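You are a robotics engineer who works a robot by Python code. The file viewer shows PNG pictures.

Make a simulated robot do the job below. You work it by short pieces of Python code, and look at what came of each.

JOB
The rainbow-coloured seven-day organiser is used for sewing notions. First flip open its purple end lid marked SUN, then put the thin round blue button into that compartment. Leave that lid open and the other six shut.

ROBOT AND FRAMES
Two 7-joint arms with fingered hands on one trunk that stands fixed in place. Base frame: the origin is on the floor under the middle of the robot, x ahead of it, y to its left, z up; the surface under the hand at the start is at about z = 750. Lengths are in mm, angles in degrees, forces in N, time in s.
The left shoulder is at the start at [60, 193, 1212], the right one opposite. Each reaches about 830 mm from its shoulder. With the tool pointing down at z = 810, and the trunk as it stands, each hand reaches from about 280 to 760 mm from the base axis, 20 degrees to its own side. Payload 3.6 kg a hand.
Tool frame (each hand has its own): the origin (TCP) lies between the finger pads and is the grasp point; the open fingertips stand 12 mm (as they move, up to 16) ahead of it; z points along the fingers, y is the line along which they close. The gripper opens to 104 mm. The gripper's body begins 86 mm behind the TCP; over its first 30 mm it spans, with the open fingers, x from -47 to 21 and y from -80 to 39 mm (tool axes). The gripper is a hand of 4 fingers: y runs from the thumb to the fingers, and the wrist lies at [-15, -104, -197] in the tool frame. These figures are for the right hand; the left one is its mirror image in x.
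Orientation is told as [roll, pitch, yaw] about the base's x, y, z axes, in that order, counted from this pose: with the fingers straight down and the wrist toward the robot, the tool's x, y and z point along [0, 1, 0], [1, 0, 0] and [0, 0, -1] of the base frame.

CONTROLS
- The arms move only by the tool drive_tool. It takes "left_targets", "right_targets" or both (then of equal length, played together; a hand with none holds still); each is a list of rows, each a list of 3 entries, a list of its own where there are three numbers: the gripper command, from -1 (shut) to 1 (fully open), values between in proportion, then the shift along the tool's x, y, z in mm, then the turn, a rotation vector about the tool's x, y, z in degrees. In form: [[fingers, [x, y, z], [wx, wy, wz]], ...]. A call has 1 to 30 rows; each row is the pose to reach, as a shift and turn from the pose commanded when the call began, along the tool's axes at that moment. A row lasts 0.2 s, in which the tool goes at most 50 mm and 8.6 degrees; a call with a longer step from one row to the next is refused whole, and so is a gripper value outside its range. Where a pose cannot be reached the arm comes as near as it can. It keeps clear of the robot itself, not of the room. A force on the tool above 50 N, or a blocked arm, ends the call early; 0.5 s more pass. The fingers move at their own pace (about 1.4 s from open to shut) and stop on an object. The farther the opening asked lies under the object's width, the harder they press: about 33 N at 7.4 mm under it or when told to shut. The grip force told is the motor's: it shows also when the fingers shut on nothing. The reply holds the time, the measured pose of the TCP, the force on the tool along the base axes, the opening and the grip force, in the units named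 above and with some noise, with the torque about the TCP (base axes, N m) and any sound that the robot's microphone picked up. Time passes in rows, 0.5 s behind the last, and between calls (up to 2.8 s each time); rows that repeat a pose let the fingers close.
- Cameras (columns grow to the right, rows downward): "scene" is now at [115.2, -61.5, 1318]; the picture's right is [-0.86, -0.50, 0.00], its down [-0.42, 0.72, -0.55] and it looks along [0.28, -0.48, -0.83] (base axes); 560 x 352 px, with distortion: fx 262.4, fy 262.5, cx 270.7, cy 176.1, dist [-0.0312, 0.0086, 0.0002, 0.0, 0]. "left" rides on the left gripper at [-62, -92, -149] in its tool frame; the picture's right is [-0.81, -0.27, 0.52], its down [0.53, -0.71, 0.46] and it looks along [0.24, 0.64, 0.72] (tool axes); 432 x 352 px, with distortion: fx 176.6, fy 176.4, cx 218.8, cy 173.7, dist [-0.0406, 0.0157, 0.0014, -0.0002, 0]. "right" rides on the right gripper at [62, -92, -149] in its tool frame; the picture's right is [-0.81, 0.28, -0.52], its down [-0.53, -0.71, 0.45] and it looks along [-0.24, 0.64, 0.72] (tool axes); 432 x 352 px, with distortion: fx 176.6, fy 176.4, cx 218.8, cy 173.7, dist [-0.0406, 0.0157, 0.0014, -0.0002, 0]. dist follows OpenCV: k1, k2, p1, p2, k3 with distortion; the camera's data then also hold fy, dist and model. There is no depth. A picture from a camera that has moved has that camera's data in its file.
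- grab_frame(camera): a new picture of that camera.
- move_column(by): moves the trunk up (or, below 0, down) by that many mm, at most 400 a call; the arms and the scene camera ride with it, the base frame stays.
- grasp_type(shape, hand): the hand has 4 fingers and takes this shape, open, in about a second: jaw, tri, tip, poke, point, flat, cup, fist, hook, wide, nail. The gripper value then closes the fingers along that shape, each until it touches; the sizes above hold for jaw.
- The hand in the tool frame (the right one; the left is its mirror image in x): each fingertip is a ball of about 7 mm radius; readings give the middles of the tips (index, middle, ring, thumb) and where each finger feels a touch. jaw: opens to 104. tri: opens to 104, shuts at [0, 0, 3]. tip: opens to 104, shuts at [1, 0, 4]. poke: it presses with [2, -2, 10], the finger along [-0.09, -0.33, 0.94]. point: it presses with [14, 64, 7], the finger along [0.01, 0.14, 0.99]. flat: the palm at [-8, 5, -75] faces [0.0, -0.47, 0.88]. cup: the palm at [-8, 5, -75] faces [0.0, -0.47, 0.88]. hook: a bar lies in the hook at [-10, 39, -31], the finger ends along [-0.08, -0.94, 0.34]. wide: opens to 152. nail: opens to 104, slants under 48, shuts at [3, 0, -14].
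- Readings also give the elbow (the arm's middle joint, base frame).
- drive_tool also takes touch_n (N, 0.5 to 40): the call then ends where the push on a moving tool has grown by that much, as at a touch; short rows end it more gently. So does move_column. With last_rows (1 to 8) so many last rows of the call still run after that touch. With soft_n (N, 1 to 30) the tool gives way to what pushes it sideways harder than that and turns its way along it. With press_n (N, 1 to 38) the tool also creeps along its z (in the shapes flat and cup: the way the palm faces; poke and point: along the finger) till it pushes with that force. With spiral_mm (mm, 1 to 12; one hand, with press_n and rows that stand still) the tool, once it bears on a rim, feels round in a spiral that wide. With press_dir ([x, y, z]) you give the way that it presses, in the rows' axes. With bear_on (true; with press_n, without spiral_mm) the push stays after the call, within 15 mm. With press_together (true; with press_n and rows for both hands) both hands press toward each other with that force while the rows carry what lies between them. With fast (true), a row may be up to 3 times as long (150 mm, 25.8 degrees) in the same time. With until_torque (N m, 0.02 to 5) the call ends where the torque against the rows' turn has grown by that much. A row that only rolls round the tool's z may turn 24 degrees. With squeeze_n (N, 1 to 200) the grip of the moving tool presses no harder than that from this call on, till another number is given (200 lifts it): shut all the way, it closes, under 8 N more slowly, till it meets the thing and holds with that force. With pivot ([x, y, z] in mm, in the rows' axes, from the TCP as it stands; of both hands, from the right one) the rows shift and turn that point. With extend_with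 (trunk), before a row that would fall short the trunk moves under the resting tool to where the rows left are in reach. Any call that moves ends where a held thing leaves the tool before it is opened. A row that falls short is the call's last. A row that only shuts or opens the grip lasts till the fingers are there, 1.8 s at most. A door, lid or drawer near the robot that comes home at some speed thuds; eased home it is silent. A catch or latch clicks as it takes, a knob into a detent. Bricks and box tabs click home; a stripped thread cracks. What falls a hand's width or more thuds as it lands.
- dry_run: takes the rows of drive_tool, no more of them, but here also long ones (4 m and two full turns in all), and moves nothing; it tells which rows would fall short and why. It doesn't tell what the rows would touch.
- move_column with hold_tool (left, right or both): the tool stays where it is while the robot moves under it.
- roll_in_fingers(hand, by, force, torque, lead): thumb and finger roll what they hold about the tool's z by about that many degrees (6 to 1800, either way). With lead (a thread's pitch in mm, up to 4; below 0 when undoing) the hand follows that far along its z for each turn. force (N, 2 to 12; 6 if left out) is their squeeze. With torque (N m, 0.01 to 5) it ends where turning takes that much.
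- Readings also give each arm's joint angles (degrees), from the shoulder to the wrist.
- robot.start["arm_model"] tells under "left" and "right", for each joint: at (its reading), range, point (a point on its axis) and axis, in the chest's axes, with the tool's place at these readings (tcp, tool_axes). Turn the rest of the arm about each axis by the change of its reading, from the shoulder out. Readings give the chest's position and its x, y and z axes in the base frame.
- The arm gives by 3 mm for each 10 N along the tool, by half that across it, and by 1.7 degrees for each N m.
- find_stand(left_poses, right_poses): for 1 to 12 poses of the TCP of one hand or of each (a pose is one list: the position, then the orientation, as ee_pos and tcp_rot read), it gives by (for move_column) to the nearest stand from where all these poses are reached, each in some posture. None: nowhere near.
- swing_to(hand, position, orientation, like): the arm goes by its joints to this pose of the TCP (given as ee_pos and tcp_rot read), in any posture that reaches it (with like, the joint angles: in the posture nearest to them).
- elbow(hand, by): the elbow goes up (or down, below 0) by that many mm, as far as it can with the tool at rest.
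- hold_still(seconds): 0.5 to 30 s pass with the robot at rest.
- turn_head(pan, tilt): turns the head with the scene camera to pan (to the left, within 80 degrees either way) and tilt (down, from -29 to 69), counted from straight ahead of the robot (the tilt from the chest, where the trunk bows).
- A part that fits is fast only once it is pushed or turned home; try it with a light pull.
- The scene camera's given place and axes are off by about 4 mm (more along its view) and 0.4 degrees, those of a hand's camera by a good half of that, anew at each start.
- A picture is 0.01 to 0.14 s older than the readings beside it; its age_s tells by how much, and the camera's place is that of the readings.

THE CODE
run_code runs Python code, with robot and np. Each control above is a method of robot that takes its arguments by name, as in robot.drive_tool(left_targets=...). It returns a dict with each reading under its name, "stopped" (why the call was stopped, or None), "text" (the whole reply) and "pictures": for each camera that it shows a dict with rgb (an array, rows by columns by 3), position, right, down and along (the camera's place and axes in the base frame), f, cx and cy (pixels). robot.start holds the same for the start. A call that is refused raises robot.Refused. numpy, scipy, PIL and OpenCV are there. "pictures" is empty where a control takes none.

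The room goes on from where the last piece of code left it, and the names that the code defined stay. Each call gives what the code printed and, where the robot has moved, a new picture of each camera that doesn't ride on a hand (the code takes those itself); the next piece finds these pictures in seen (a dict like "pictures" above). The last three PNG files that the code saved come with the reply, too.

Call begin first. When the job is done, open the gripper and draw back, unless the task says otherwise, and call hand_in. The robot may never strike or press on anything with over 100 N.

Request:
begin()

```text
The code runs in /workdir/runs/start0.
time: 0.0
left_ee_pos: [482.0, -44.4, 1025.1]
left_tcp_rot: [0.0, 0.0, 0.0]
left_wrist_force: [-0.1, -0.4, -0.4]
left_wrist_torque: [-0.02, 0.01, 0.03]
left_finger_gap: 103.5
left_grasp_force: 0.1
left_shape: jaw
left_fingertips: [[-5.1, 58.0, 3.7], [11.0, 59.5, 4.5], [27.6, 60.2, -0.3], [0.0, -58.0, 2.1]]
left_joint angles: [87.9, 10.5, -60.9, 111.0, 30.8, -112.7, 70.1]
left_elbow: [344.2, 222.6, 1087.9]
right_ee_pos: [401.1, -421.1, 1038.8]
right_tcp_rot: [0.0, -0.2, 0.0]
right_wrist_force: [1.1, 1.1, -0.5]
right_wrist_torque: [0.02, 0.0, -0.02]
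right_finger_gap: 103.7
right_grasp_force: 0.1
right_shape: jaw
right_fingertips: [[5.8, 58.1, 3.0], [-10.6, 58.3, 4.1], [-27.8, 59.0, -0.4], [0.1, -59.3, 2.3]]
right_joint angles: [16.0, 146.6, -36.6, 122.5, 59.3, 7.5, 73.4]
right_elbow: [119.6, -380.9, 1454.5]
trunk travel left (down, up): [-442.0, 94.0]
chest position: [41.8, -0.6, 1219.7]
chest axes: [[0.9126, 0.0, -0.4088], [0.0, 1.0, 0.0], [0.4088, 0.0, 0.9126]]
head pan, tilt: [-59.8, 56.6]
at 0 s; pictures: scene
```

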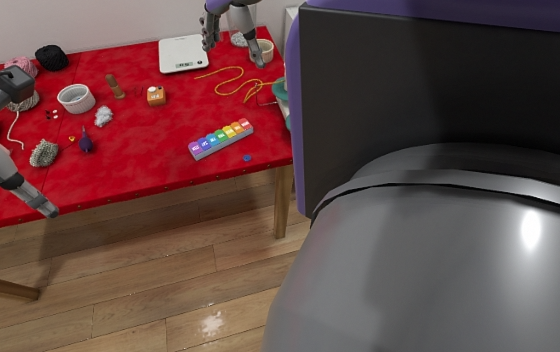

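```python
from PIL import Image
import cv2, json
print(robot.start.keys())
print(robot.start['arm_model'])
def save(p,name,scale=2,crop=None):
    im=Image.fromarray(p['rgb'])
    if crop: im=im.crop(crop)
    im=im.resize((int(im.width*scale),int(im.height*scale)),Image.BICUBIC); im.save(name)
P={}
for c in ['scene','left','right']:
    r=robot.grab_frame(camera=c); P[c]=r['pictures'][c]
    print(c,{k:v for k,v in P[c].items() if k!='rgb'})
save(P['scene'],'s.png',4,(130,20,320,200)); save(P['left'],'l.png'); save(P['right'],'r.png')
```

```text
dict_keys(['stopped', 'text', 'time', 'left_ee_pos', 'left_tcp_rot', 'left_wrist_force', 'left_wrist_torque', 'left_finger_gap', 'left_grasp_force', 'left_shape', 'left_fingertips', 'left_joint angles', 'left_elbow', 'right_ee_pos', 'right_tcp_rot', 'right_wrist_force', 'right_wrist_torque', 'right_finger_gap', 'right_grasp_force', 'right_shape', 'right_fingertips', 'right_joint angles', 'right_elbow', 'trunk travel left (down, up)', 'chest position', 'chest axes', 'head pan, tilt', 'pictures', 'arm_model'])
{'left': {'at': [87.88, 10.52, -60.89, 111.03, 30.81, -112.73, 70.12], 'range': [[-66.0, 170.0], [-23.0, 147.0], [-147.0, 147.0], [2.0, 144.0], [-164.0, 164.0], [-115.0, 115.0], [-172.0, 172.0]], 'point': [[20.0, 124.6, 0.0], [20.0, 192.6, 0.0], [112.0, 209.7, -3.4], [331.7, 224.5, 2.6], [343.1, 140.6, 49.2], [306.5, -29.3, 139.5], [354.6, -29.3, 113.0]], 'axis': [[0.0, -1.0, 0.0], [0.037, 0.0, 0.9993], [-0.9825, -0.1825, 0.0364], [0.0564, -0.4783, -0.8764], [0.187, 0.8673, -0.4613], [-0.454, -0.3401, -0.8235], [-0.8758, 0.0, 0.4828]], 'slides': [False, False, False, False, False, False, False], 'tcp': [482.4, -44.3, 2.2], 'tool_axes': [[-0.0001, 1.0, -0.0001], [0.9126, 0.0001, 0.4089], [0.4089, 0.0, -0.9126]]}, 'right': {'at':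 [15.99, 146.65, -36.62, 122.46, 59.26, 7.5, 73.4], 'range': [[-66.0, 170.0], [-23.0, 147.0], [-147.0, 147.0], [2.0, 144.0], [-164.0, 164.0], [-115.0, 115.0], [-172.0, 172.0]], 'point': [[20.0, -124.6, 0.0], [20.0, -192.6, 0.0], [-1.5, -244.1, 75.2], [-26.7, -378.7, 247.8], [59.6, -411.6, 219.0], [226.2, -436.1, 119.1], [274.4, -436.1, 92.6]], 'axis': [[0.0, -1.0, 0.0], [-0.9613, 0.0, -0.2755], [-0.2301, -0.5498, 0.803], [0.4519, 0.6704, 0.5885], [0.8507, -0.1254, -0.5104], [0.4617, -0.2859, 0.8397], [0.8762, -0.0003, -0.4819]], 'slides': [False, False, False, False, False, False, False], 'tcp': [402.3, -421.2, -18.1], 'tool_axes': [[0.0004, 1.0, 0.0], [0.9122, -0.0003, 0.4098], [0.4098, -0.0001, -0.9122]]}}
scene {'position': array([ 115.2,  -61.5, 1318. ]), 'right': array([-0.8642, -0.5032,  0.    ]), 'down': array([-0.4201,  0.7215, -0.5504]), 'along': array([ 0.2769, -0.4756, -0.8349]), 'f': 262.4, 'cx': 270.7, 'cy': 176.1, 'fy': 262.5, 'dist': array([-0.0312,  0.0086,  0.0002,  0.    ,  0.    ]), 'model': 'radial', 'age_s': 0.022}
left {'position': array([ 391.2, -106.8, 1175.3]), 'right': array([-0.275 , -0.8107, -0.5168]), 'down': array([-0.7131,  0.5326, -0.456 ]), 'along': array([ 0.6449,  0.2431, -0.7246]), 'f': 176.6, 'cx': 218.8, 'cy': 173.7, 'fy': 176.4, 'dist': array([-0.0406,  0.0157,  0.0014, -0.0002,  0.    ]), 'model': 'radial', 'age_s': 0.042}
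right {'position': array([ 309.8, -359.2, 1187.5]), 'right': array([ 0.273 , -0.8109,  0.5175]), 'down': array([-0.7142, -0.5312, -0.4558]), 'along': array([ 0.6446, -0.2451, -0.7242]), 'f': 176.6, 'cx': 218.8, 'cy': 173.7, 'fy': 176.4, 'dist': array([-0.0406,  0.0157,  0.0014, -0.0002,  0.    ]), 'model': 'radial', 'age_s': 0.047}
at 0 s; pictures: s.png, l.png, r.png
```

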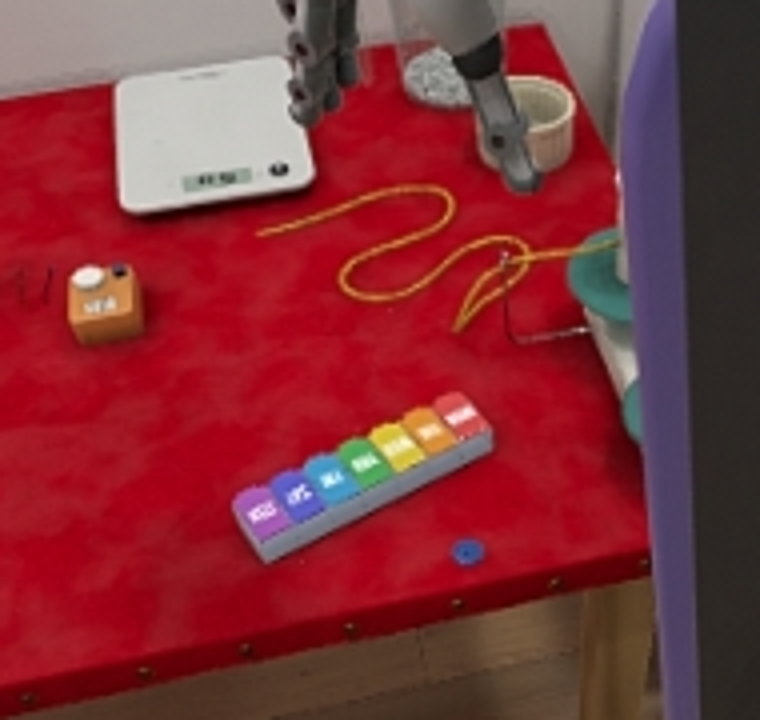

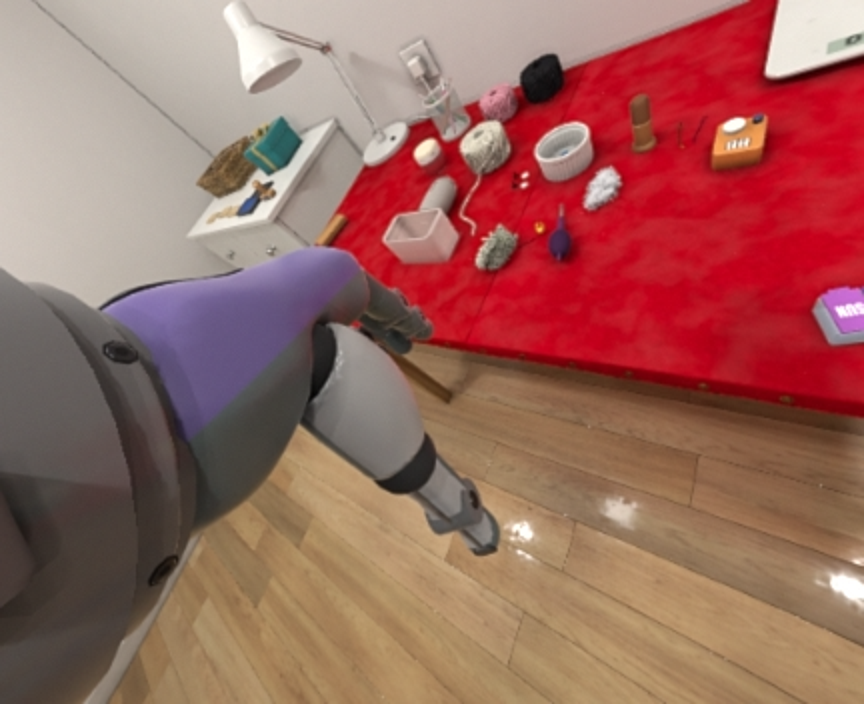

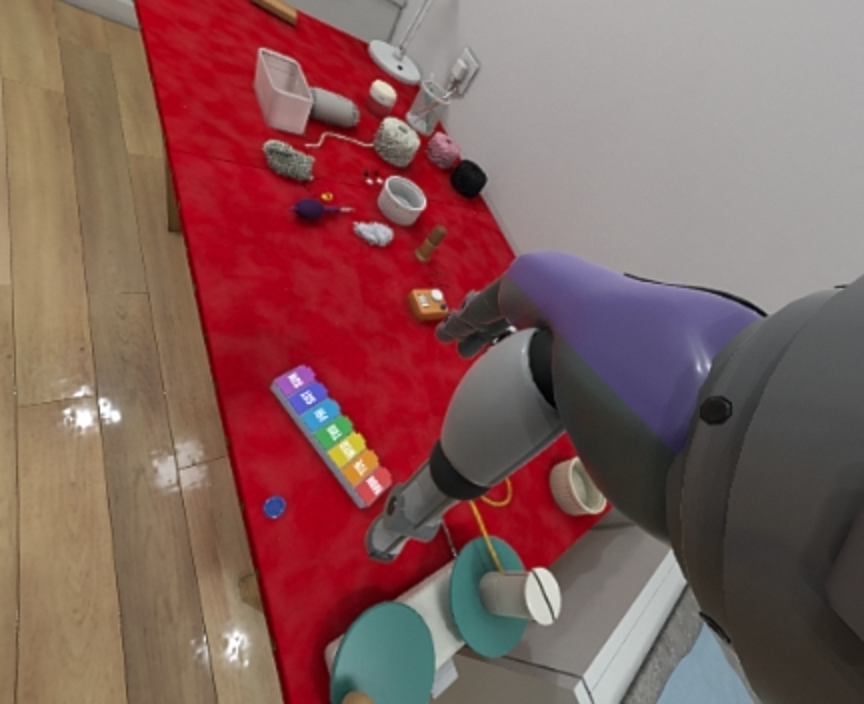

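```python
from scipy.spatial.transform import Rotation as Rot
def K(p): return np.array([[p['f'],0,p['cx']],[0,p.get('fy',p['f']),p['cy']],[0,0,1.]])
def ray(p,u,v):
    x=cv2.undistortPoints(np.array([[[u,v]]],float),K(p),np.array(p['dist'],float))[0,0]
    d=np.array(p['right'])*x[0]+np.array(p['down'])*x[1]+np.array(p['along'])
    return np.array(p['position'],float),d/np.linalg.norm(d)
def onz(p,u,v,z):
    o,d=ray(p,u,v); return o+d*(z-o[2])/d[2]
def proj(p,X):
    X=np.atleast_2d(np.array(X,float))-p['position']
    c=np.stack([X@p['right'],X@p['down'],X@p['along']],1)
    return cv2.projectPoints(c,np.zeros(3),np.zeros(3),K(p),np.array(p['dist'],float))[0][:,0]
def tri(obs):
    A=np.zeros((3,3));b=np.zeros(3);R=[]
    for p,u,v in obs:
        o,d=ray(p,u,v);M=np.eye(3)-np.outer(d,d);A+=M;b+=M@o;R.append((M,o))
    X=np.linalg.solve(A,b); return X,[float(np.linalg.norm(M@(X-o))) for M,o in R]
np.set_printoptions(precision=1,suppress=True,linewidth=150)
S=P['scene'];Rr=P['right'];L=P['left']
def sc(u,v): return (130+u/4-.375,20+v/4-.375)
print('button',tri([(S,*sc(468,551)),(Rr,274/2,507/2)]))
print('SUN',tri([(S,*sc(262,512)),(Rr,295/2,380/2),(L,850/2,310/2)]))
print('MON',tri([(S,*sc(462,414)),(Rr,374/2,485/2)]))
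for u,v in [(0,685),(650,550),(545,25),(0,100)]: print(onz(S,*sc(u,v),750))
save(Rr,'r.png',6,(120,170,220,270))
```

```text
button (array([ 380.2, -396.2,  766.6]), [2.9831705178036176, 2.983170517803747])
SUN (array([ 508.2, -344.4,  782.9]), [2.062424628077485, 4.250226442296113, 2.6121348001037137])
MON (array([ 437.8, -479.9,  790.6]), [2.840795611864197, 2.8407956118643267])
[ 588.5 -167.6  750. ]
[ 284.3 -467.9  750. ]
[  704.  -1032.3   750. ]
[1099.9 -642.7  750. ]
at 0 s; pictures: r.png
```

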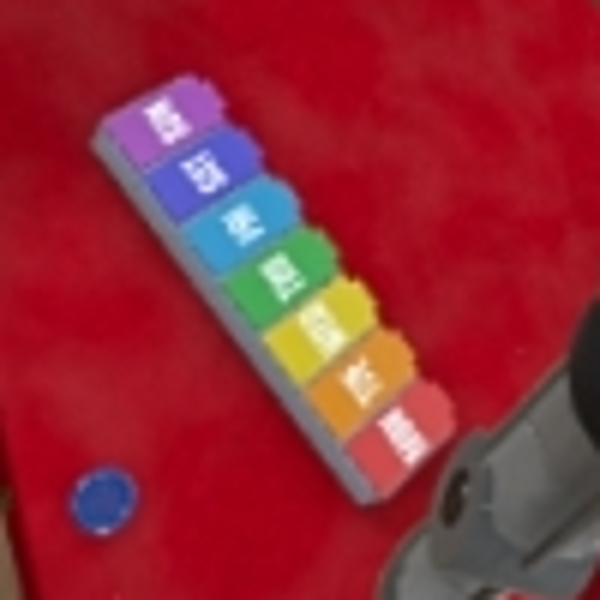

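```python
R0=np.array([[0,1,0],[1,0,0],[0,0,-1.]]).T
def RM(rpy): return Rot.from_euler('xyz',rpy,degrees=True).as_matrix()@R0
def RPY(R): return Rot.from_matrix(R@R0.T).as_euler('xyz',degrees=True)
st={'r':robot.start}
grip={'left':1.,'right':1.}
def upd(r):
    if 'left_ee_pos' in r: st['r']=r
    return r
def pose(h):
    r=st['r']; return np.array(r[h+'_ee_pos'],float),RM(r[h+'_tcp_rot'])
def show(h,r=None):
    r=r or st['r']
    print(h,'t',r['time'],'pos',r[h+'_ee_pos'],'rot',r[h+'_tcp_rot'],'F',r[h+'_wrist_force'],'gap',r[h+'_finger_gap'],'gf',r[h+'_grasp_force'],'stopped',r['stopped'])
    for l in r['text'].split('\n'):
        if any(w in l.lower() for w in ['sound','touch','short','click','thud','heard','micro']): print('   >',l)
def mkrows(h,pos,rpy=None,g=None,step=40,astep=7,n=None):
    p,R=pose(h)
    Rt=R if rpy is None else (RM(rpy) if np.size(rpy)==3 else rpy)
    d=R.T@(np.array(pos,float)-p); w=Rot.from_matrix(R.T@Rt).as_rotvec(degrees=True)
    n=n or int(max(1,np.ceil(np.linalg.norm(d)/step),np.ceil(np.linalg.norm(w)/astep)))
    g=grip[h] if g is None else g
    return [[float(g),(d*(i+1)/n).tolist(),(w*(i+1)/n).tolist()] for i in range(n)]
def goto(h,pos,rpy=None,g=None,step=40,astep=7,n=None,v=True,**kw):
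    rows=mkrows(h,pos,rpy,g,step,astep,n)
    if g is not None: grip[h]=g
    r=upd(robot.drive_tool(**{h+'_targets':rows},**kw))
    if v: show(h)
    return r
def dry(h,pos,rpy=None,**kw):
    r=robot.dry_run(**{h+'_targets':mkrows(h,pos,rpy,**kw)}); print(r['text']); return r
def grab(c):
    r=robot.grab_frame(camera=c); return r['pictures'][c]
def zoom(p,X,name,half=50,scale=7):
    u,v=proj(p,X)[0]; u0=int(u-half);v0=int(v-half)
    save(p,name,scale,(u0,v0,u0+2*half,v0+2*half)); print(name,'origin',u0,v0,'scale',scale)
    return lambda a,b:(p,u0+(a+.5)/scale-.5,v0+(b+.5)/scale-.5)
dry('right',[500,-400,900],[0,0,-27])
dry('left',[520,-345,850],[0,0,-27])
print(robot.find_stand(left_poses=[[530,-350,790,0,0,-27],[480,-330,830,0,0,-27]],right_poses=[[450,-450,790,0,0,-27],[380,-396,765,0,0,-27]])['text'])
```

```text
every row is in reach
right fingertips at the last pose, as now bent (base frame): [[554.0, -421.0, 897.0], [547.0, -437.0, 896.0], [540.0, -452.0, 900.0], [447.0, -373.0, 899.0]]
left hand would fall short: row 8, 9 (row 8: joint 2 at its end (1 is at the shoulder); short by 38.0 mm and 3.0 degrees; no clear posture reaches the last pose from here; with extend_with the robot looks for a place from which the rows are in reach)
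left fingertips at the last pose, as now bent (base frame): [[570.0, -377.0, 847.0], [578.0, -362.0, 846.0], [587.0, -347.0, 850.0], [468.0, -318.0, 848.0]]
by: None
at 0 s; pictures: scene
```

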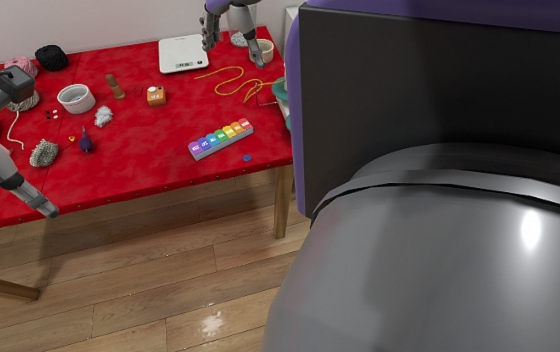

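```python
for u,v,z in [(330,650,780),(385,655,830),(540,595,900),(487,597,810),(455,555,780)]: print(onz(Rr,u/2,v/2,z))
goto('right',[520,-400,900],[0,0,-27],step=30)
A=grab('right'); save(A,'r.png',2)
fa=zoom(A,[475,-405,785],'z.png',70,6)
```

```text
[ 289.2 -504.4  780. ]
[ 300.5 -535.   830. ]
[ 379.1 -636.   900. ]
[ 375.8 -645.5  810. ]
[ 408.1 -612.   780. ]
right t 1.9 pos [518.0, -399.5, 900.6] rot [-0.3, 0.1, -27.2] F [0.8, 0.3, -0.7] gap 103.7 gf 0.0 stopped None
z.png origin 113 191 scale 6
at 2 s; pictures: scene, r.png, z.png
```

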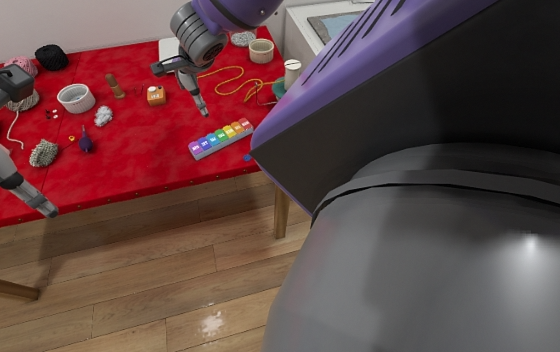

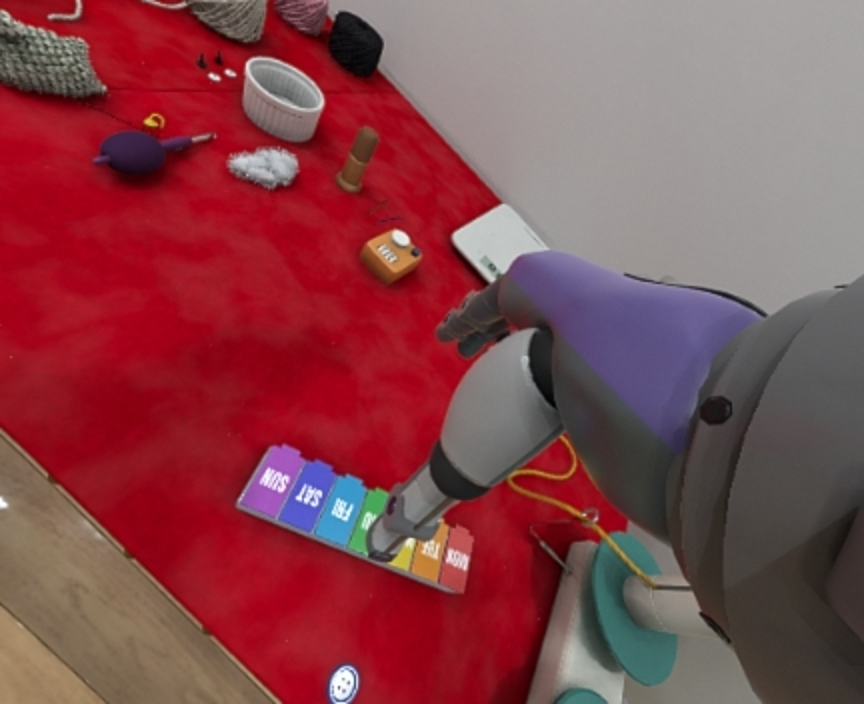

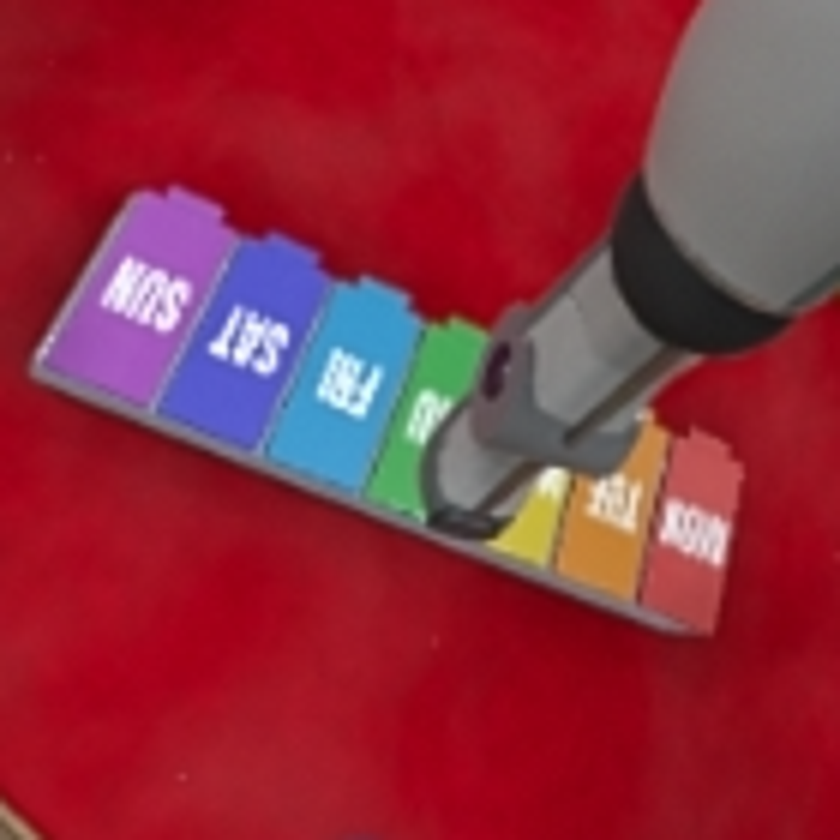

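```python
for pos in [[510,-345,800],[490,-385,790],[480,-400,790]]:
  for rpy in [[0,0,-27],[0,0,-45],[0,0,-70],[0,0,-90],[0,0,-117],[0,-20,-45],[0,-20,-70],[0,-30,-90],[0,-20,-117]]:
    print(pos,rpy,robot.find_stand(left_poses=[pos+rpy])['text'])
goto('right',[590,-400,850],[0,15,-27],step=30)
B=grab('right'); save(B,'r.png',2)
fb=zoom(B,[500,-365,785],'z.png',70,6)
```

```text
[510, -345, 800] [0, 0, -27] by: None
[510, -345, 800] [0, 0, -45] by: None
[510, -345, 800] [0, 0, -70] by: None
[510, -345, 800] [0, 0, -90] by: None
[510, -345, 800] [0, 0, -117] by: None
[510, -345, 800] [0, -20, -45] by: -300.0
[510, -345, 800] [0, -20, -70] by: -300.0
[510, -345, 800] [0, -30, -90] by: -400.0
[510, -345, 800] [0, -20, -117] by: None
[490, -385, 790] [0, 0, -27] by: None
[490, -385, 790] [0, 0, -45] by: None
[490, -385, 790] [0, 0, -70] by: None
[490, -385, 790] [0, 0, -90] by: None
[490, -385, 790] [0, 0, -117] by: None
[490, -385, 790] [0, -20, -45] by: None
[490, -385, 790] [0, -20, -70] by: -300.0
[490, -385, 790] [0, -30, -90] by: -400.0
[490, -385, 790] [0, -20, -117] by: None
[480, -400, 790] [0, 0, -27] by: None
[480, -400, 790] [0, 0, -45] by: None
[480, -400, 790] [0, 0, -70] by: None
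[480, -400, 790] [0, 0, -90] by: None
[480, -400, 790] [0, 0, -117] by: None
[480, -400, 790] [0, -20, -45] by: None
[480, -400, 790] [0, -20, -70] by: None
[480, -400, 790] [0, -30, -90] by: -400.0
[480, -400, 790] [0, -20, -117] by: None
right t 3.0 pos [592.0, -398.7, 850.4] rot [0.4, 15.4, -26.6] F [0.8, -0.4, -1.0] gap 103.7 gf 0.1 stopped None
z.png origin 98 221 scale 6
at 3 s; pictures: scene, r.png, z.png
```

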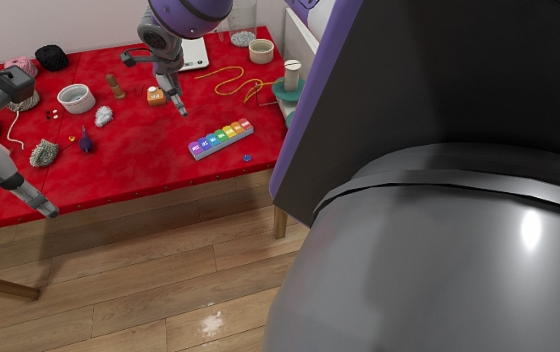

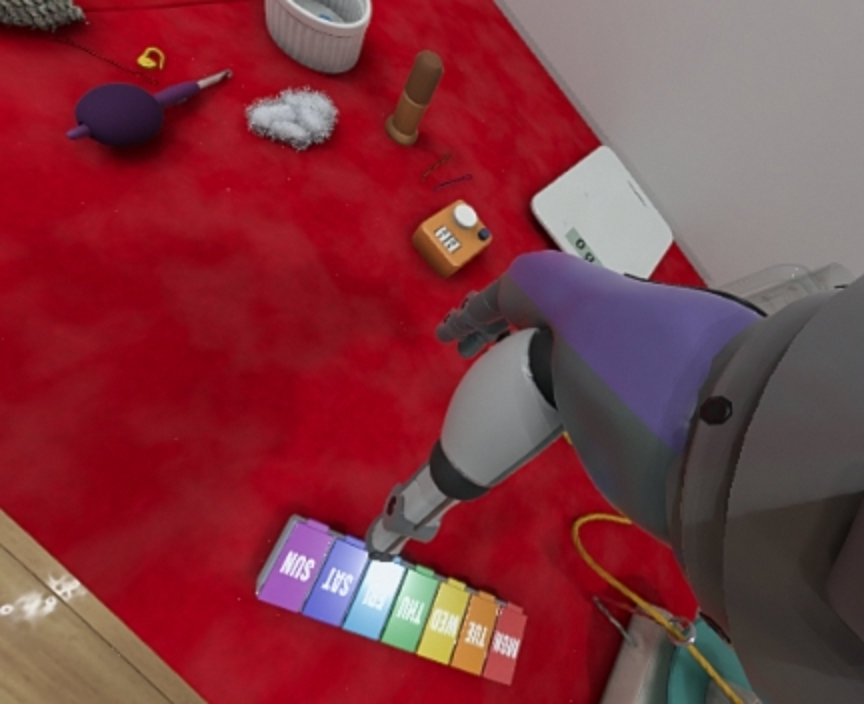

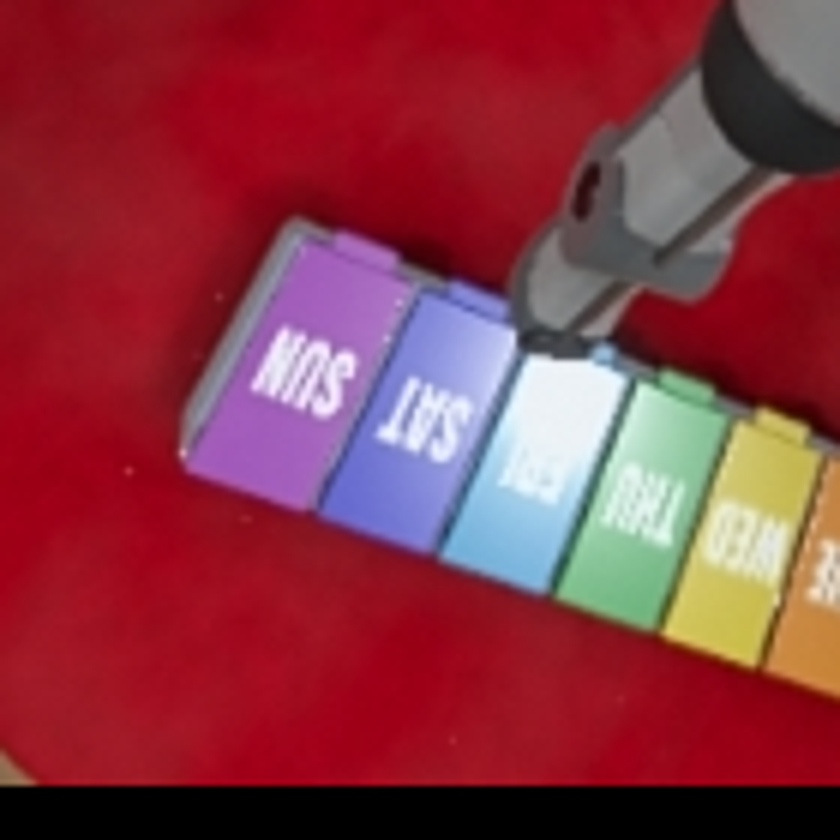

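```python
pts={'SUN hinge-left':((46,367),(186,466)),'SUN/SAT hinge':((155,408),(316,514)),'SUN front-left':((143,194),(307,239)),'SUN/SAT front':((243,238),(418,286)),
'tabL':((173,184),(339,230)),'tabR':((225,207),(401,254)),'SAT/FRI hinge':((260,453),(439,557)),'FRI/THU hinge':((361,493),(553,597))}
for k,(a,b) in pts.items(): print(k,*tri([fa(*a),fb(*b)]))
print('MON hinge corner',tri([fa(712,634),(B,511/2,684/2)]))
print('button',tri([(A,343.5/2-.25,684/2-.25),(Rr,120+103.5/6-.5,170+500.5/6-.5)]))
save(B,'z.png',8,(120,0,200,50))
save(L,'l.png',8,(255,50,315,100))
```

```text
SUN hinge-left [ 495.1 -323.8  771.9] [0.37405612312540615, 0.37405612312540376]
SUN/SAT hinge [ 484.8 -346.7  775. ] [0.9025155812380475, 0.9025155812379579]
SUN front-left [ 532.6 -341.1  772. ] [0.9130025803679922, 0.913002580367963]
SUN/SAT front [ 522.1 -364.1  772.6] [0.2730348386393257, 0.2730348386393621]
tabL [ 534.4 -347.   775.2] [0.6925986024207912, 0.6925986024206043]
tabR [ 529.  -359.4  775.1] [0.7289272557703644, 0.7289272557702439]
SAT/FRI hinge [ 473.6 -370.1  774.6] [1.1326516801469353, 1.1326516801469624]
FRI/THU hinge [ 462.8 -393.3  775.1] [1.0604880180720213, 1.0604880180718788]
MON hinge corner (array([ 418.3, -487.6,  773.5]), [1.1928420545265228, 1.192842054526599])
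button (array([ 381.4, -398.4,  748.6]), [0.06787304903628698, 0.06787304903629587])
at 3 s; pictures: z.png, l.png
```

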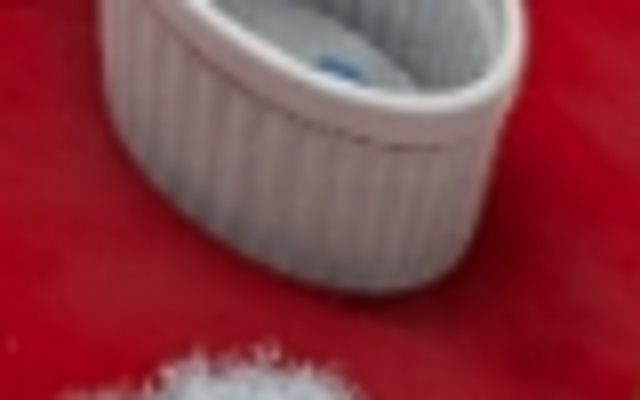

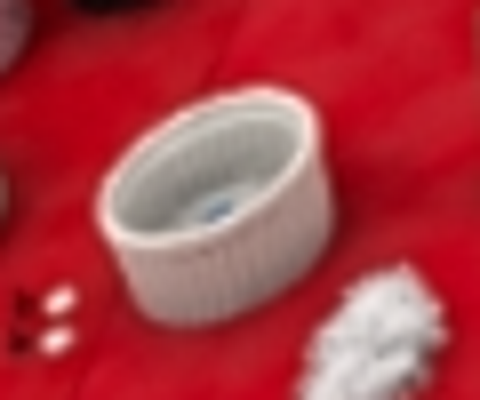

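```python
e=np.array([-0.4245,-0.9054,0]); f=np.array([0.9054,-0.4245,0]); up=np.array([0,0,1.])
TAB=np.array([531.7,-353.2,774.])
def campose(h,pos,rpy):
    R=RM(rpy); s=1 if h=='right' else -1
    p=dict(P[h]); Rs=RM(robot.start[h+'_tcp_rot']); ps=np.array(robot.start[h+'_ee_pos'])
    p['position']=np.array(pos)+R@Rs.T@(P[h]['position']-ps)
    for k in ['right','down','along']: p[k]=R@Rs.T@P[h][k]
    return p
for pos,rpy in [([560,-190,880],[0,-20,-70]),([580,-200,860],[0,-30,-70]),([600,-200,860],[0,-30,-60]),([560,-220,860],[0,-30,-80]),([600,-180,860],[0,-30,-80])]:
    c=campose('left',pos,rpy); print(pos,rpy,c['position'],proj(c,TAB),np.linalg.norm(c['position']-TAB)); dry('left',pos,rpy)
```

```text
[560, -190, 880] [0, -20, -70] [454.6 -82.9 990.1] [[281.2 168.7]] 354.5468297982009
every row is in reach
left fingertips at the last pose, as now bent (base frame): [[574.0, -244.0, 897.0], [590.0, -240.0, 897.0], [606.0, -233.0, 901.0], [542.0, -139.0, 858.0]]
[580, -200, 860] [0, -30, -70] [468.8 -76.9 944.7] [[296.6 173.7]] 330.8215661383991
every row is in reach
left fingertips at the last pose, as now bent (base frame): [[593.0, -251.0, 887.0], [609.0, -246.0, 886.0], [625.0, -239.0, 890.0], [563.0, -153.0, 829.0]]
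[600, -200, 860] [0, -30, -60] [469.1 -98.1 944.7] [[326.3 167.9]] 313.28262914810233
every row is in reach
left fingertips at the last pose, as now bent (base frame): [[621.0, -248.0, 887.0], [637.0, -240.0, 886.0], [651.0, -231.0, 890.0], [575.0, -157.0, 829.0]]
[560, -220, 860] [0, -30, -80] [471.9 -79.4 944.7] [[273.  187.9]] 328.11441156802783
every row is in reach
left fingertips at the last pose, as now bent (base frame): [[564.0, -272.0, 887.0], [581.0, -270.0, 886.0], [597.0, -266.0, 890.0], [552.0, -171.0, 829.0]]
[600, -180, 860] [0, -30, -80] [511.9 -39.4 944.7] [[290.  167.4]] 357.732234191493
every row is in reach
left fingertips at the last pose, as now bent (base frame): [[604.0, -232.0, 887.0], [621.0, -230.0, 886.0], [637.0, -226.0, 890.0], [592.0, -131.0, 829.0]]
at 3 s; pictures: scene
```

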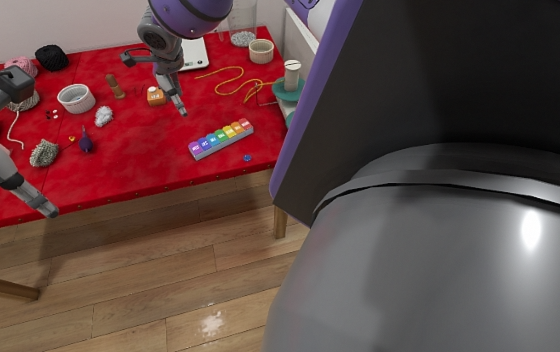

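```python
goto('right',[560,-400,880],[0,0,-25],step=30)
for pos,rpy in [([650,-200,860],[0,-30,-70]),([680,-210,860],[0,-30,-80]),([640,-220,860],[0,-30,-70])]:
    c=campose('left',pos,rpy); print(pos,rpy,c['position'],proj(c,TAB),np.linalg.norm(c['position']-TAB)); dry('left',pos,rpy)
goto('left',[600,-190,870],[0,-30,-65],step=30,astep=6)
ims=[]
for s in ['poke','point','hook','nail']:
    upd(robot.grasp_type(shape=s,hand='right')); print(s,st['r']['right_fingertips'],st['r']['right_finger_gap'])
    Lc=grab('left'); u,v=proj(Lc,pose('right')[0])[0]
    ims.append(Image.fromarray(Lc['rgb']).crop((int(u-60),int(v-80),int(u+60),int(v+40))).resize((480,480),Image.BICUBIC))
W=Image.new('RGB',(960,960))
for i,im in enumerate(ims): W.paste(im,(480*(i%2),480*(i//2)))
W.save('z.png'); save(Lc,'l.png')
```

```text
right t 4.2 pos [559.0, -400.1, 877.6] rot [-0.1, -0.2, -25.2] F [-0.9, 0.1, -0.6] gap 103.7 gf 0.0 stopped None
[650, -200, 860] [0, -30, -70] [538.8 -76.9 944.7] [[341.6 156.9]] 324.86071390203244
left hand would fall short: row 11 (row 11: the arm is stretched; short by 16.0 mm and 4.0 degrees; the last pose is in reach with the trunk moved by -150.0 mm; with extend_with the robot looks for a place from which the rows are in reach)
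left fingertips at the last pose, as now bent (base frame): [[662.0, -251.0, 887.0], [679.0, -246.0, 886.0], [694.0, -239.0, 890.0], [633.0, -153.0, 829.0]]
[680, -210, 860] [0, -30, -80] [591.9 -69.4 944.7] [[341.5 152.1]] 336.55737501220676
left hand would fall short: row 11, 12, 13 (row 11: the arm is stretched; short by 6.0 mm and 2.0 degrees; the last pose is in reach with the trunk moved by -200.0 mm; with extend_with the robot looks for a place from which the rows are in reach)
left fingertips at the last pose, as now bent (base frame): [[683.0, -262.0, 887.0], [700.0, -260.0, 886.0], [717.0, -256.0, 890.0], [672.0, -161.0, 829.0]]
[640, -220, 860] [0, -30, -70] [528.8 -96.9 944.7] [[337.5 166.2]] 307.9609753819852
left hand would fall short: row 11 (row 11: the arm is stretched; short by 15.0 mm and 4.0 degrees; the last pose is in reach with the trunk moved by -150.0 mm; with extend_with the robot looks for a place from which the rows are in reach)
left fingertips at the last pose, as now bent (base frame): [[652.0, -271.0, 887.0], [669.0, -266.0, 886.0], [684.0, -259.0, 890.0], [623.0, -173.0, 829.0]]
left t 7.3 pos [602.3, -189.8, 869.9] rot [0.2, -30.1, -65.0] F [-0.3, 0.0, 0.1] gap 103.5 gf 0.1 stopped None
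poke [[2.2, 3.3, 4.2], [-9.3, -2.3, -45.1], [-25.2, -7.3, -51.8], [10.6, 1.1, -39.3]] 0.1
point [[13.7, 64.1, -0.6], [-9.5, -7.7, -55.0], [-24.6, -11.3, -56.1], [18.5, 33.3, -27.2]] 0.1
hook [[7.9, 33.9, -15.8], [-11.0, 39.1, -8.4], [-28.4, 32.0, -15.0], [48.5, 49.4, -42.1]] 40.1
nail [[0.1, 57.3, 2.7], [-8.2, -1.9, -42.6], [-25.5, -5.6, -53.0], [6.5, -55.6, 2.8]] 94.0
at 13 s; pictures: scene, z.png, l.png
```

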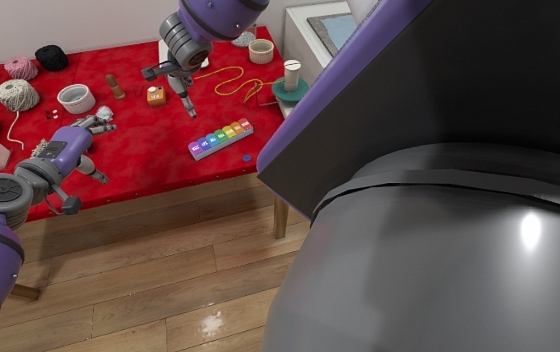

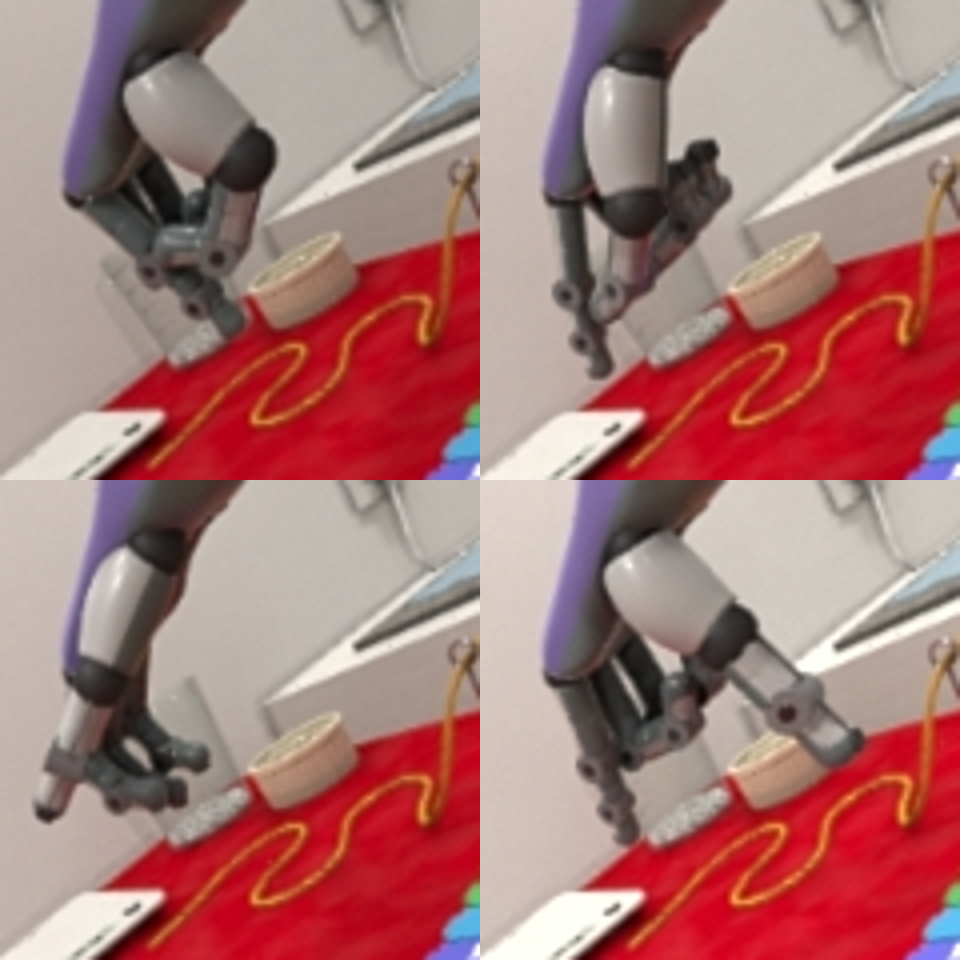

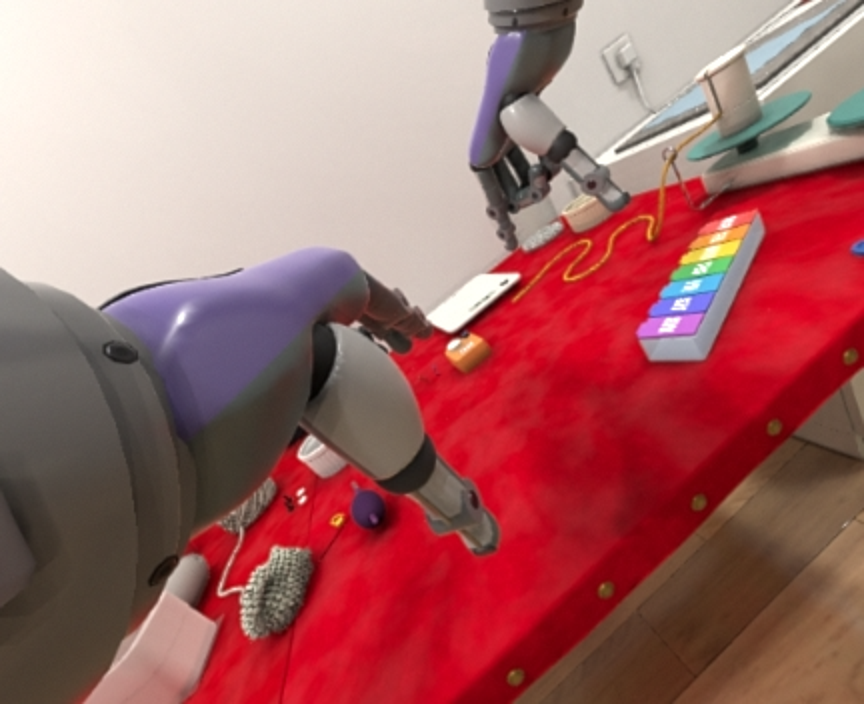

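```python
def upright(p,X,half_mm=70,size=480):
    # re-render around X with world-up vertical
    X=np.array(X,float); o=p['position']; a=X-o; D=np.linalg.norm(a); a/=D
    r=np.cross(a,[0,0,1.]); r/=np.linalg.norm(r); d=np.cross(a,r)
    t=(np.arange(size)+.5)/size*2*half_mm-half_mm
    G=X+t[None,:,None]*r+t[:,None,None]*d
    uv=proj(p,G.reshape(-1,3)).reshape(size,size,2).astype(np.float32)
    return Image.fromarray(cv2.remap(p['rgb'],uv[...,0],uv[...,1],cv2.INTER_CUBIC))
def sheet(ims,name,cols=2):
    w,h=ims[0].size; W=Image.new('RGB',(w*cols,h*((len(ims)+cols-1)//cols)))
    for i,im in enumerate(ims): W.paste(im,(w*(i%cols),h*(i//cols)))
    W.save(name)
def fing(h,g,**kw):
    grip[h]=g; return upd(robot.drive_tool(**{h+'_targets':[[g,[0,0,0],[0,0,0]]]},**kw))
goto('right',[575,-345,860],[0,0,-5],step=30)
ims=[]
for g in [0,-0.2,-0.5,-1]:
    fing('right',g); print(g,st['r']['right_fingertips'],st['r']['right_finger_gap'])
    Lc=grab('left'); ims.append(upright(Lc,pose('right')[0]+[0,0,30]))
sheet(ims,'z.png')
Rc=grab('right'); save(Rc,'r.png')
upright(Lc,TAB,50,700).save('l.png')
```

```text
right t 14.2 pos [575.1, -344.5, 860.3] rot [-0.5, -0.1, -5.0] F [0.8, 0.5, 0.7] gap 102.0 gf 0.1 stopped None
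0 [[-0.3, 32.9, -10.9], [-9.6, -4.5, -47.5], [-23.5, -6.8, -55.4], [0.6, -34.1, -12.2]] 52.5
-0.2 [[1.0, 25.8, -13.9], [-9.6, -4.5, -47.5], [-25.3, -6.5, -56.5], [1.3, -27.1, -15.1]] 40.5
-0.5 [[2.1, 18.9, -14.3], [-9.6, -4.5, -47.5], [-24.9, -8.1, -54.7], [2.7, -20.7, -15.1]] 24.4
-1 [[4.4, 4.3, -14.4], [-9.6, -4.5, -47.5], [-24.9, -8.1, -54.7], [3.1, -8.2, -14.8]] 0.1
at 20 s; pictures: scene, z.png, r.png, l.png
```

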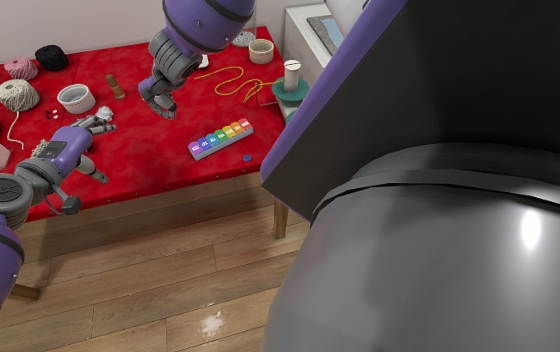

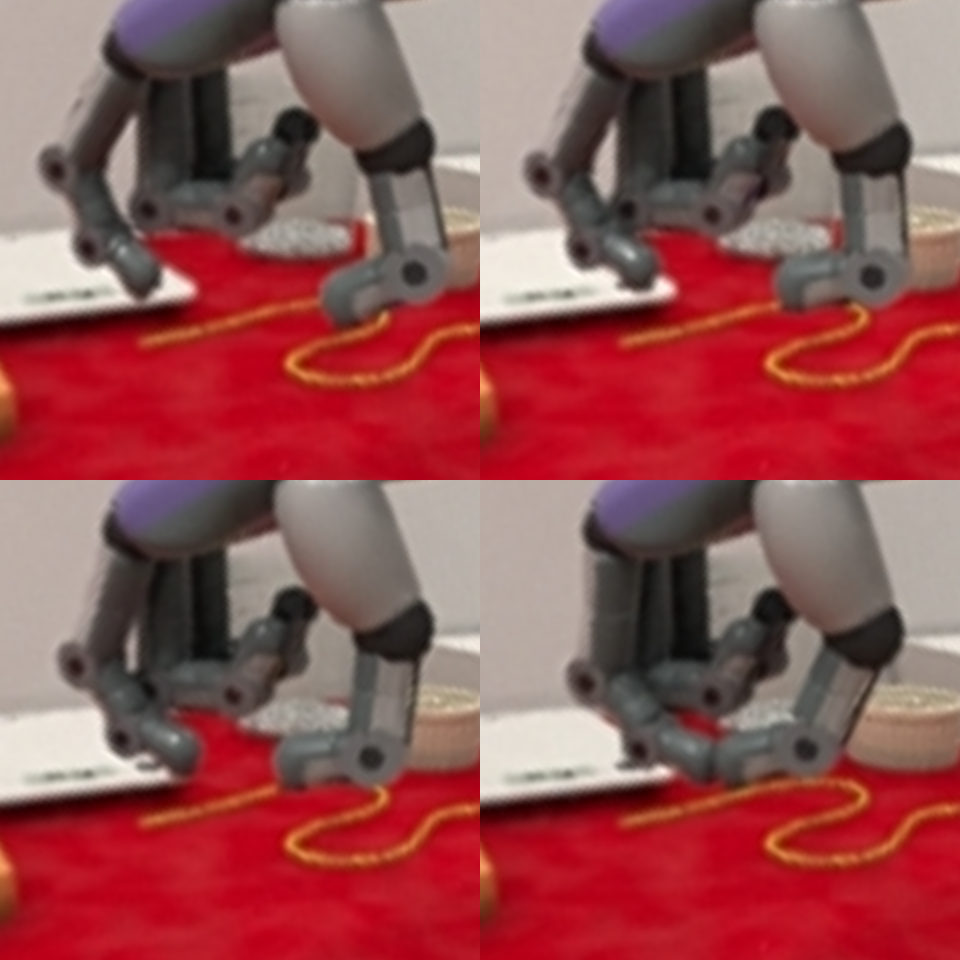

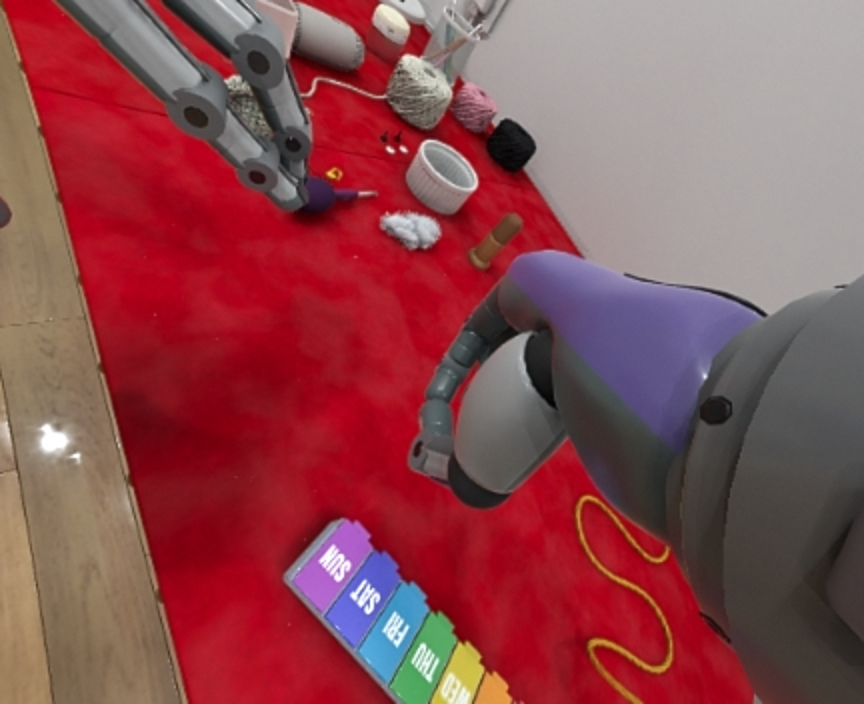

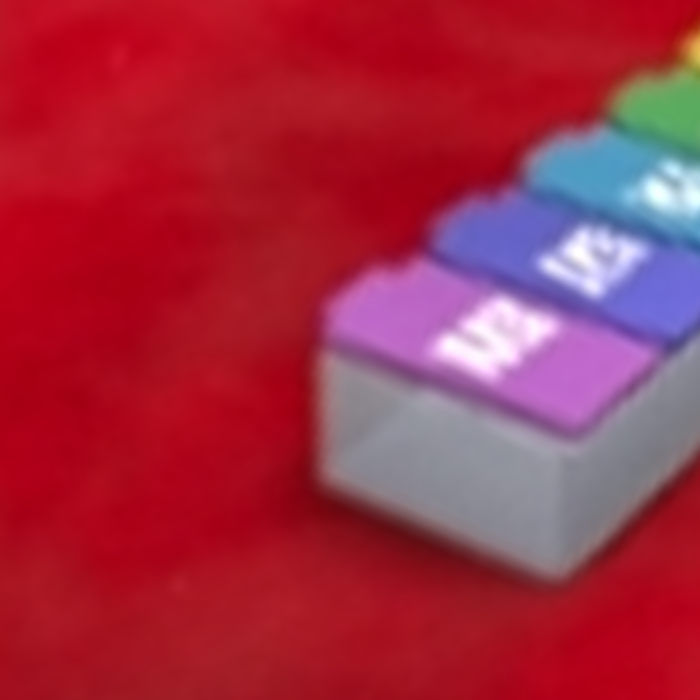

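```python
from PIL import ImageDraw
O=np.array([495.1,-323.8,0.])
def W3(a,b,z): return O+a*e+b*f+z*up   # a along row from SUN end, b from hinge to tab
def ab(X): X=np.array(X,float); return np.array([(X-O)@e,(X-O)@f,X[2]])
def rect(p,z,ar=(-15,65),br=(-15,65),s=6,grid=True):
    a=ar[0]+(np.arange(int((ar[1]-ar[0])*s))+.5)/s; b=br[1]-(np.arange(int((br[1]-br[0])*s))+.5)/s
    G=O+a[None,:,None]*e+b[:,None,None]*f+z*up
    uv=proj(p,G.reshape(-1,3)).reshape(len(b),len(a),2).astype(np.float32)
    im=Image.fromarray(cv2.remap(p['rgb'],uv[...,0],uv[...,1],cv2.INTER_CUBIC)); d=ImageDraw.Draw(im)
    if grid:
      for x in range(int(np.ceil(ar[0]/10))*10,int(ar[1]),10):
        d.text(((x-ar[0])*s,0),str(x),fill=(255,255,0))
        for y in range(int(np.ceil(br[0]/10))*10,int(br[1]),10):
            X=(x-ar[0])*s;Y=(br[1]-y)*s; d.ellipse([X-1,Y-1,X+1,Y+1],fill=(0,255,0)); d.text((0,Y),str(y),fill=(255,255,0))
    return im
sheet([rect(p,774) for p in [A,B,Rc,Lc]],'z.png')
```

```text
at 20 s; pictures: z.png
```

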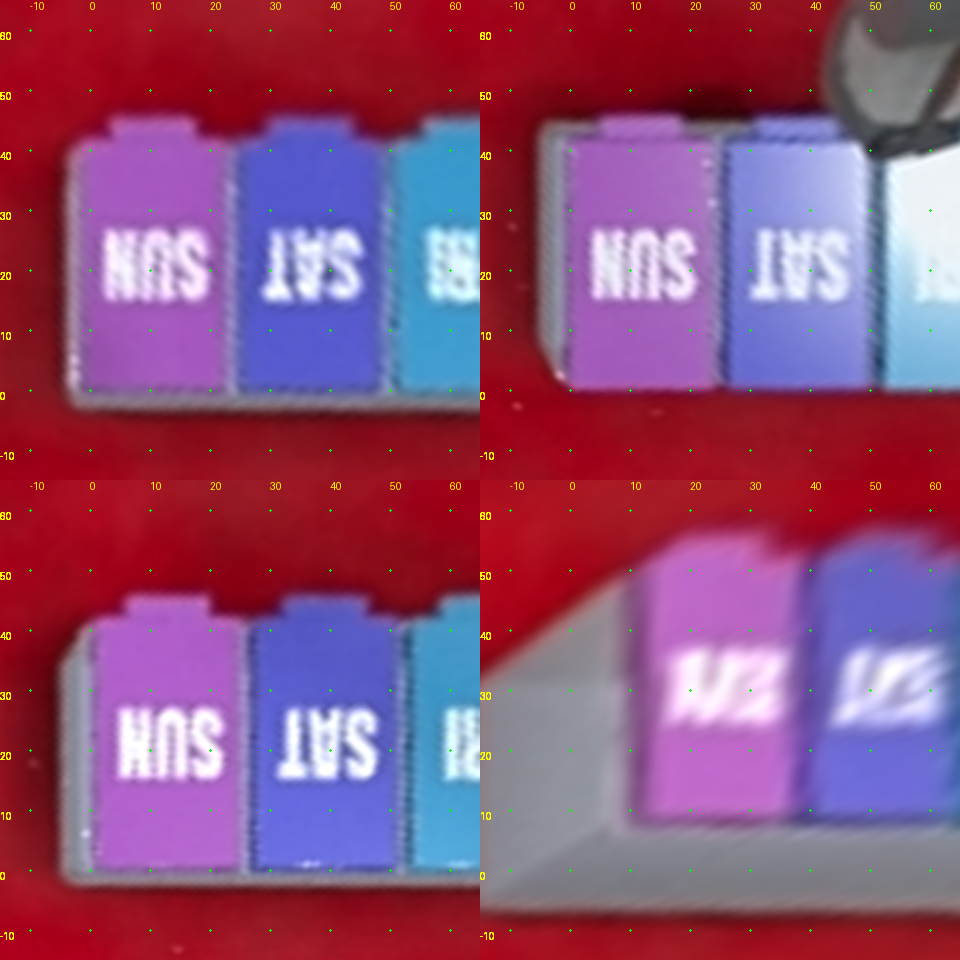

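```python
def tips(h='right'):
    p,R=pose(h); return p+np.array(st['r'][h+'_fingertips'])@R.T
fing('right',-0.3); 
print(st['r']['right_fingertips'],st['r']['right_finger_gap'])
IT=np.array(st['r']['right_fingertips'][0]); TT=np.array(st['r']['right_fingertips'][3])
ori=[0,20,10]
def at_tip(X,rpy,T): return np.array(X)-RM(rpy)@T
print('thumb-index',(RM(ori)@(TT-IT))@np.array([e,f,up]).T)
tgt=at_tip(W3(30,110,800),ori,IT)
dry('right',tgt,ori)
goto('right',tgt,ori,step=25,astep=5); print([ab(t) for t in tips()])
Lc=grab('left'); upright(Lc,W3(12,70,790),90,720).save('l.png'); save(grab('right'),'r.png')
```

```text
[[1.6, 25.0, -12.8], [-9.6, -4.5, -47.5], [-25.5, -7.6, -55.8], [2.0, -26.5, -14.6]] 35.5
thumb-index [ 27.2 -39.3  19.3]
every row is in reach
right fingertips at the last pose, as now bent (base frame): [[583.0, -398.0, 801.0], [570.0, -412.0, 843.0], [573.0, -428.0, 852.0], [537.0, -407.0, 820.0]]
right t 22.7 pos [555.1, -405.5, 796.5] rot [0.6, 20.0, 10.6] F [-0.6, 0.4, 0.5] gap 35.5 gf 0.2 stopped None
[array([ 31.6, 110. , 800.1]), array([ 49.7, 104.6, 842.6]), array([ 62.8, 113.9, 851.3]), array([ 58.6,  71.8, 819.3])]
at 23 s; pictures: scene, l.png, r.png
```

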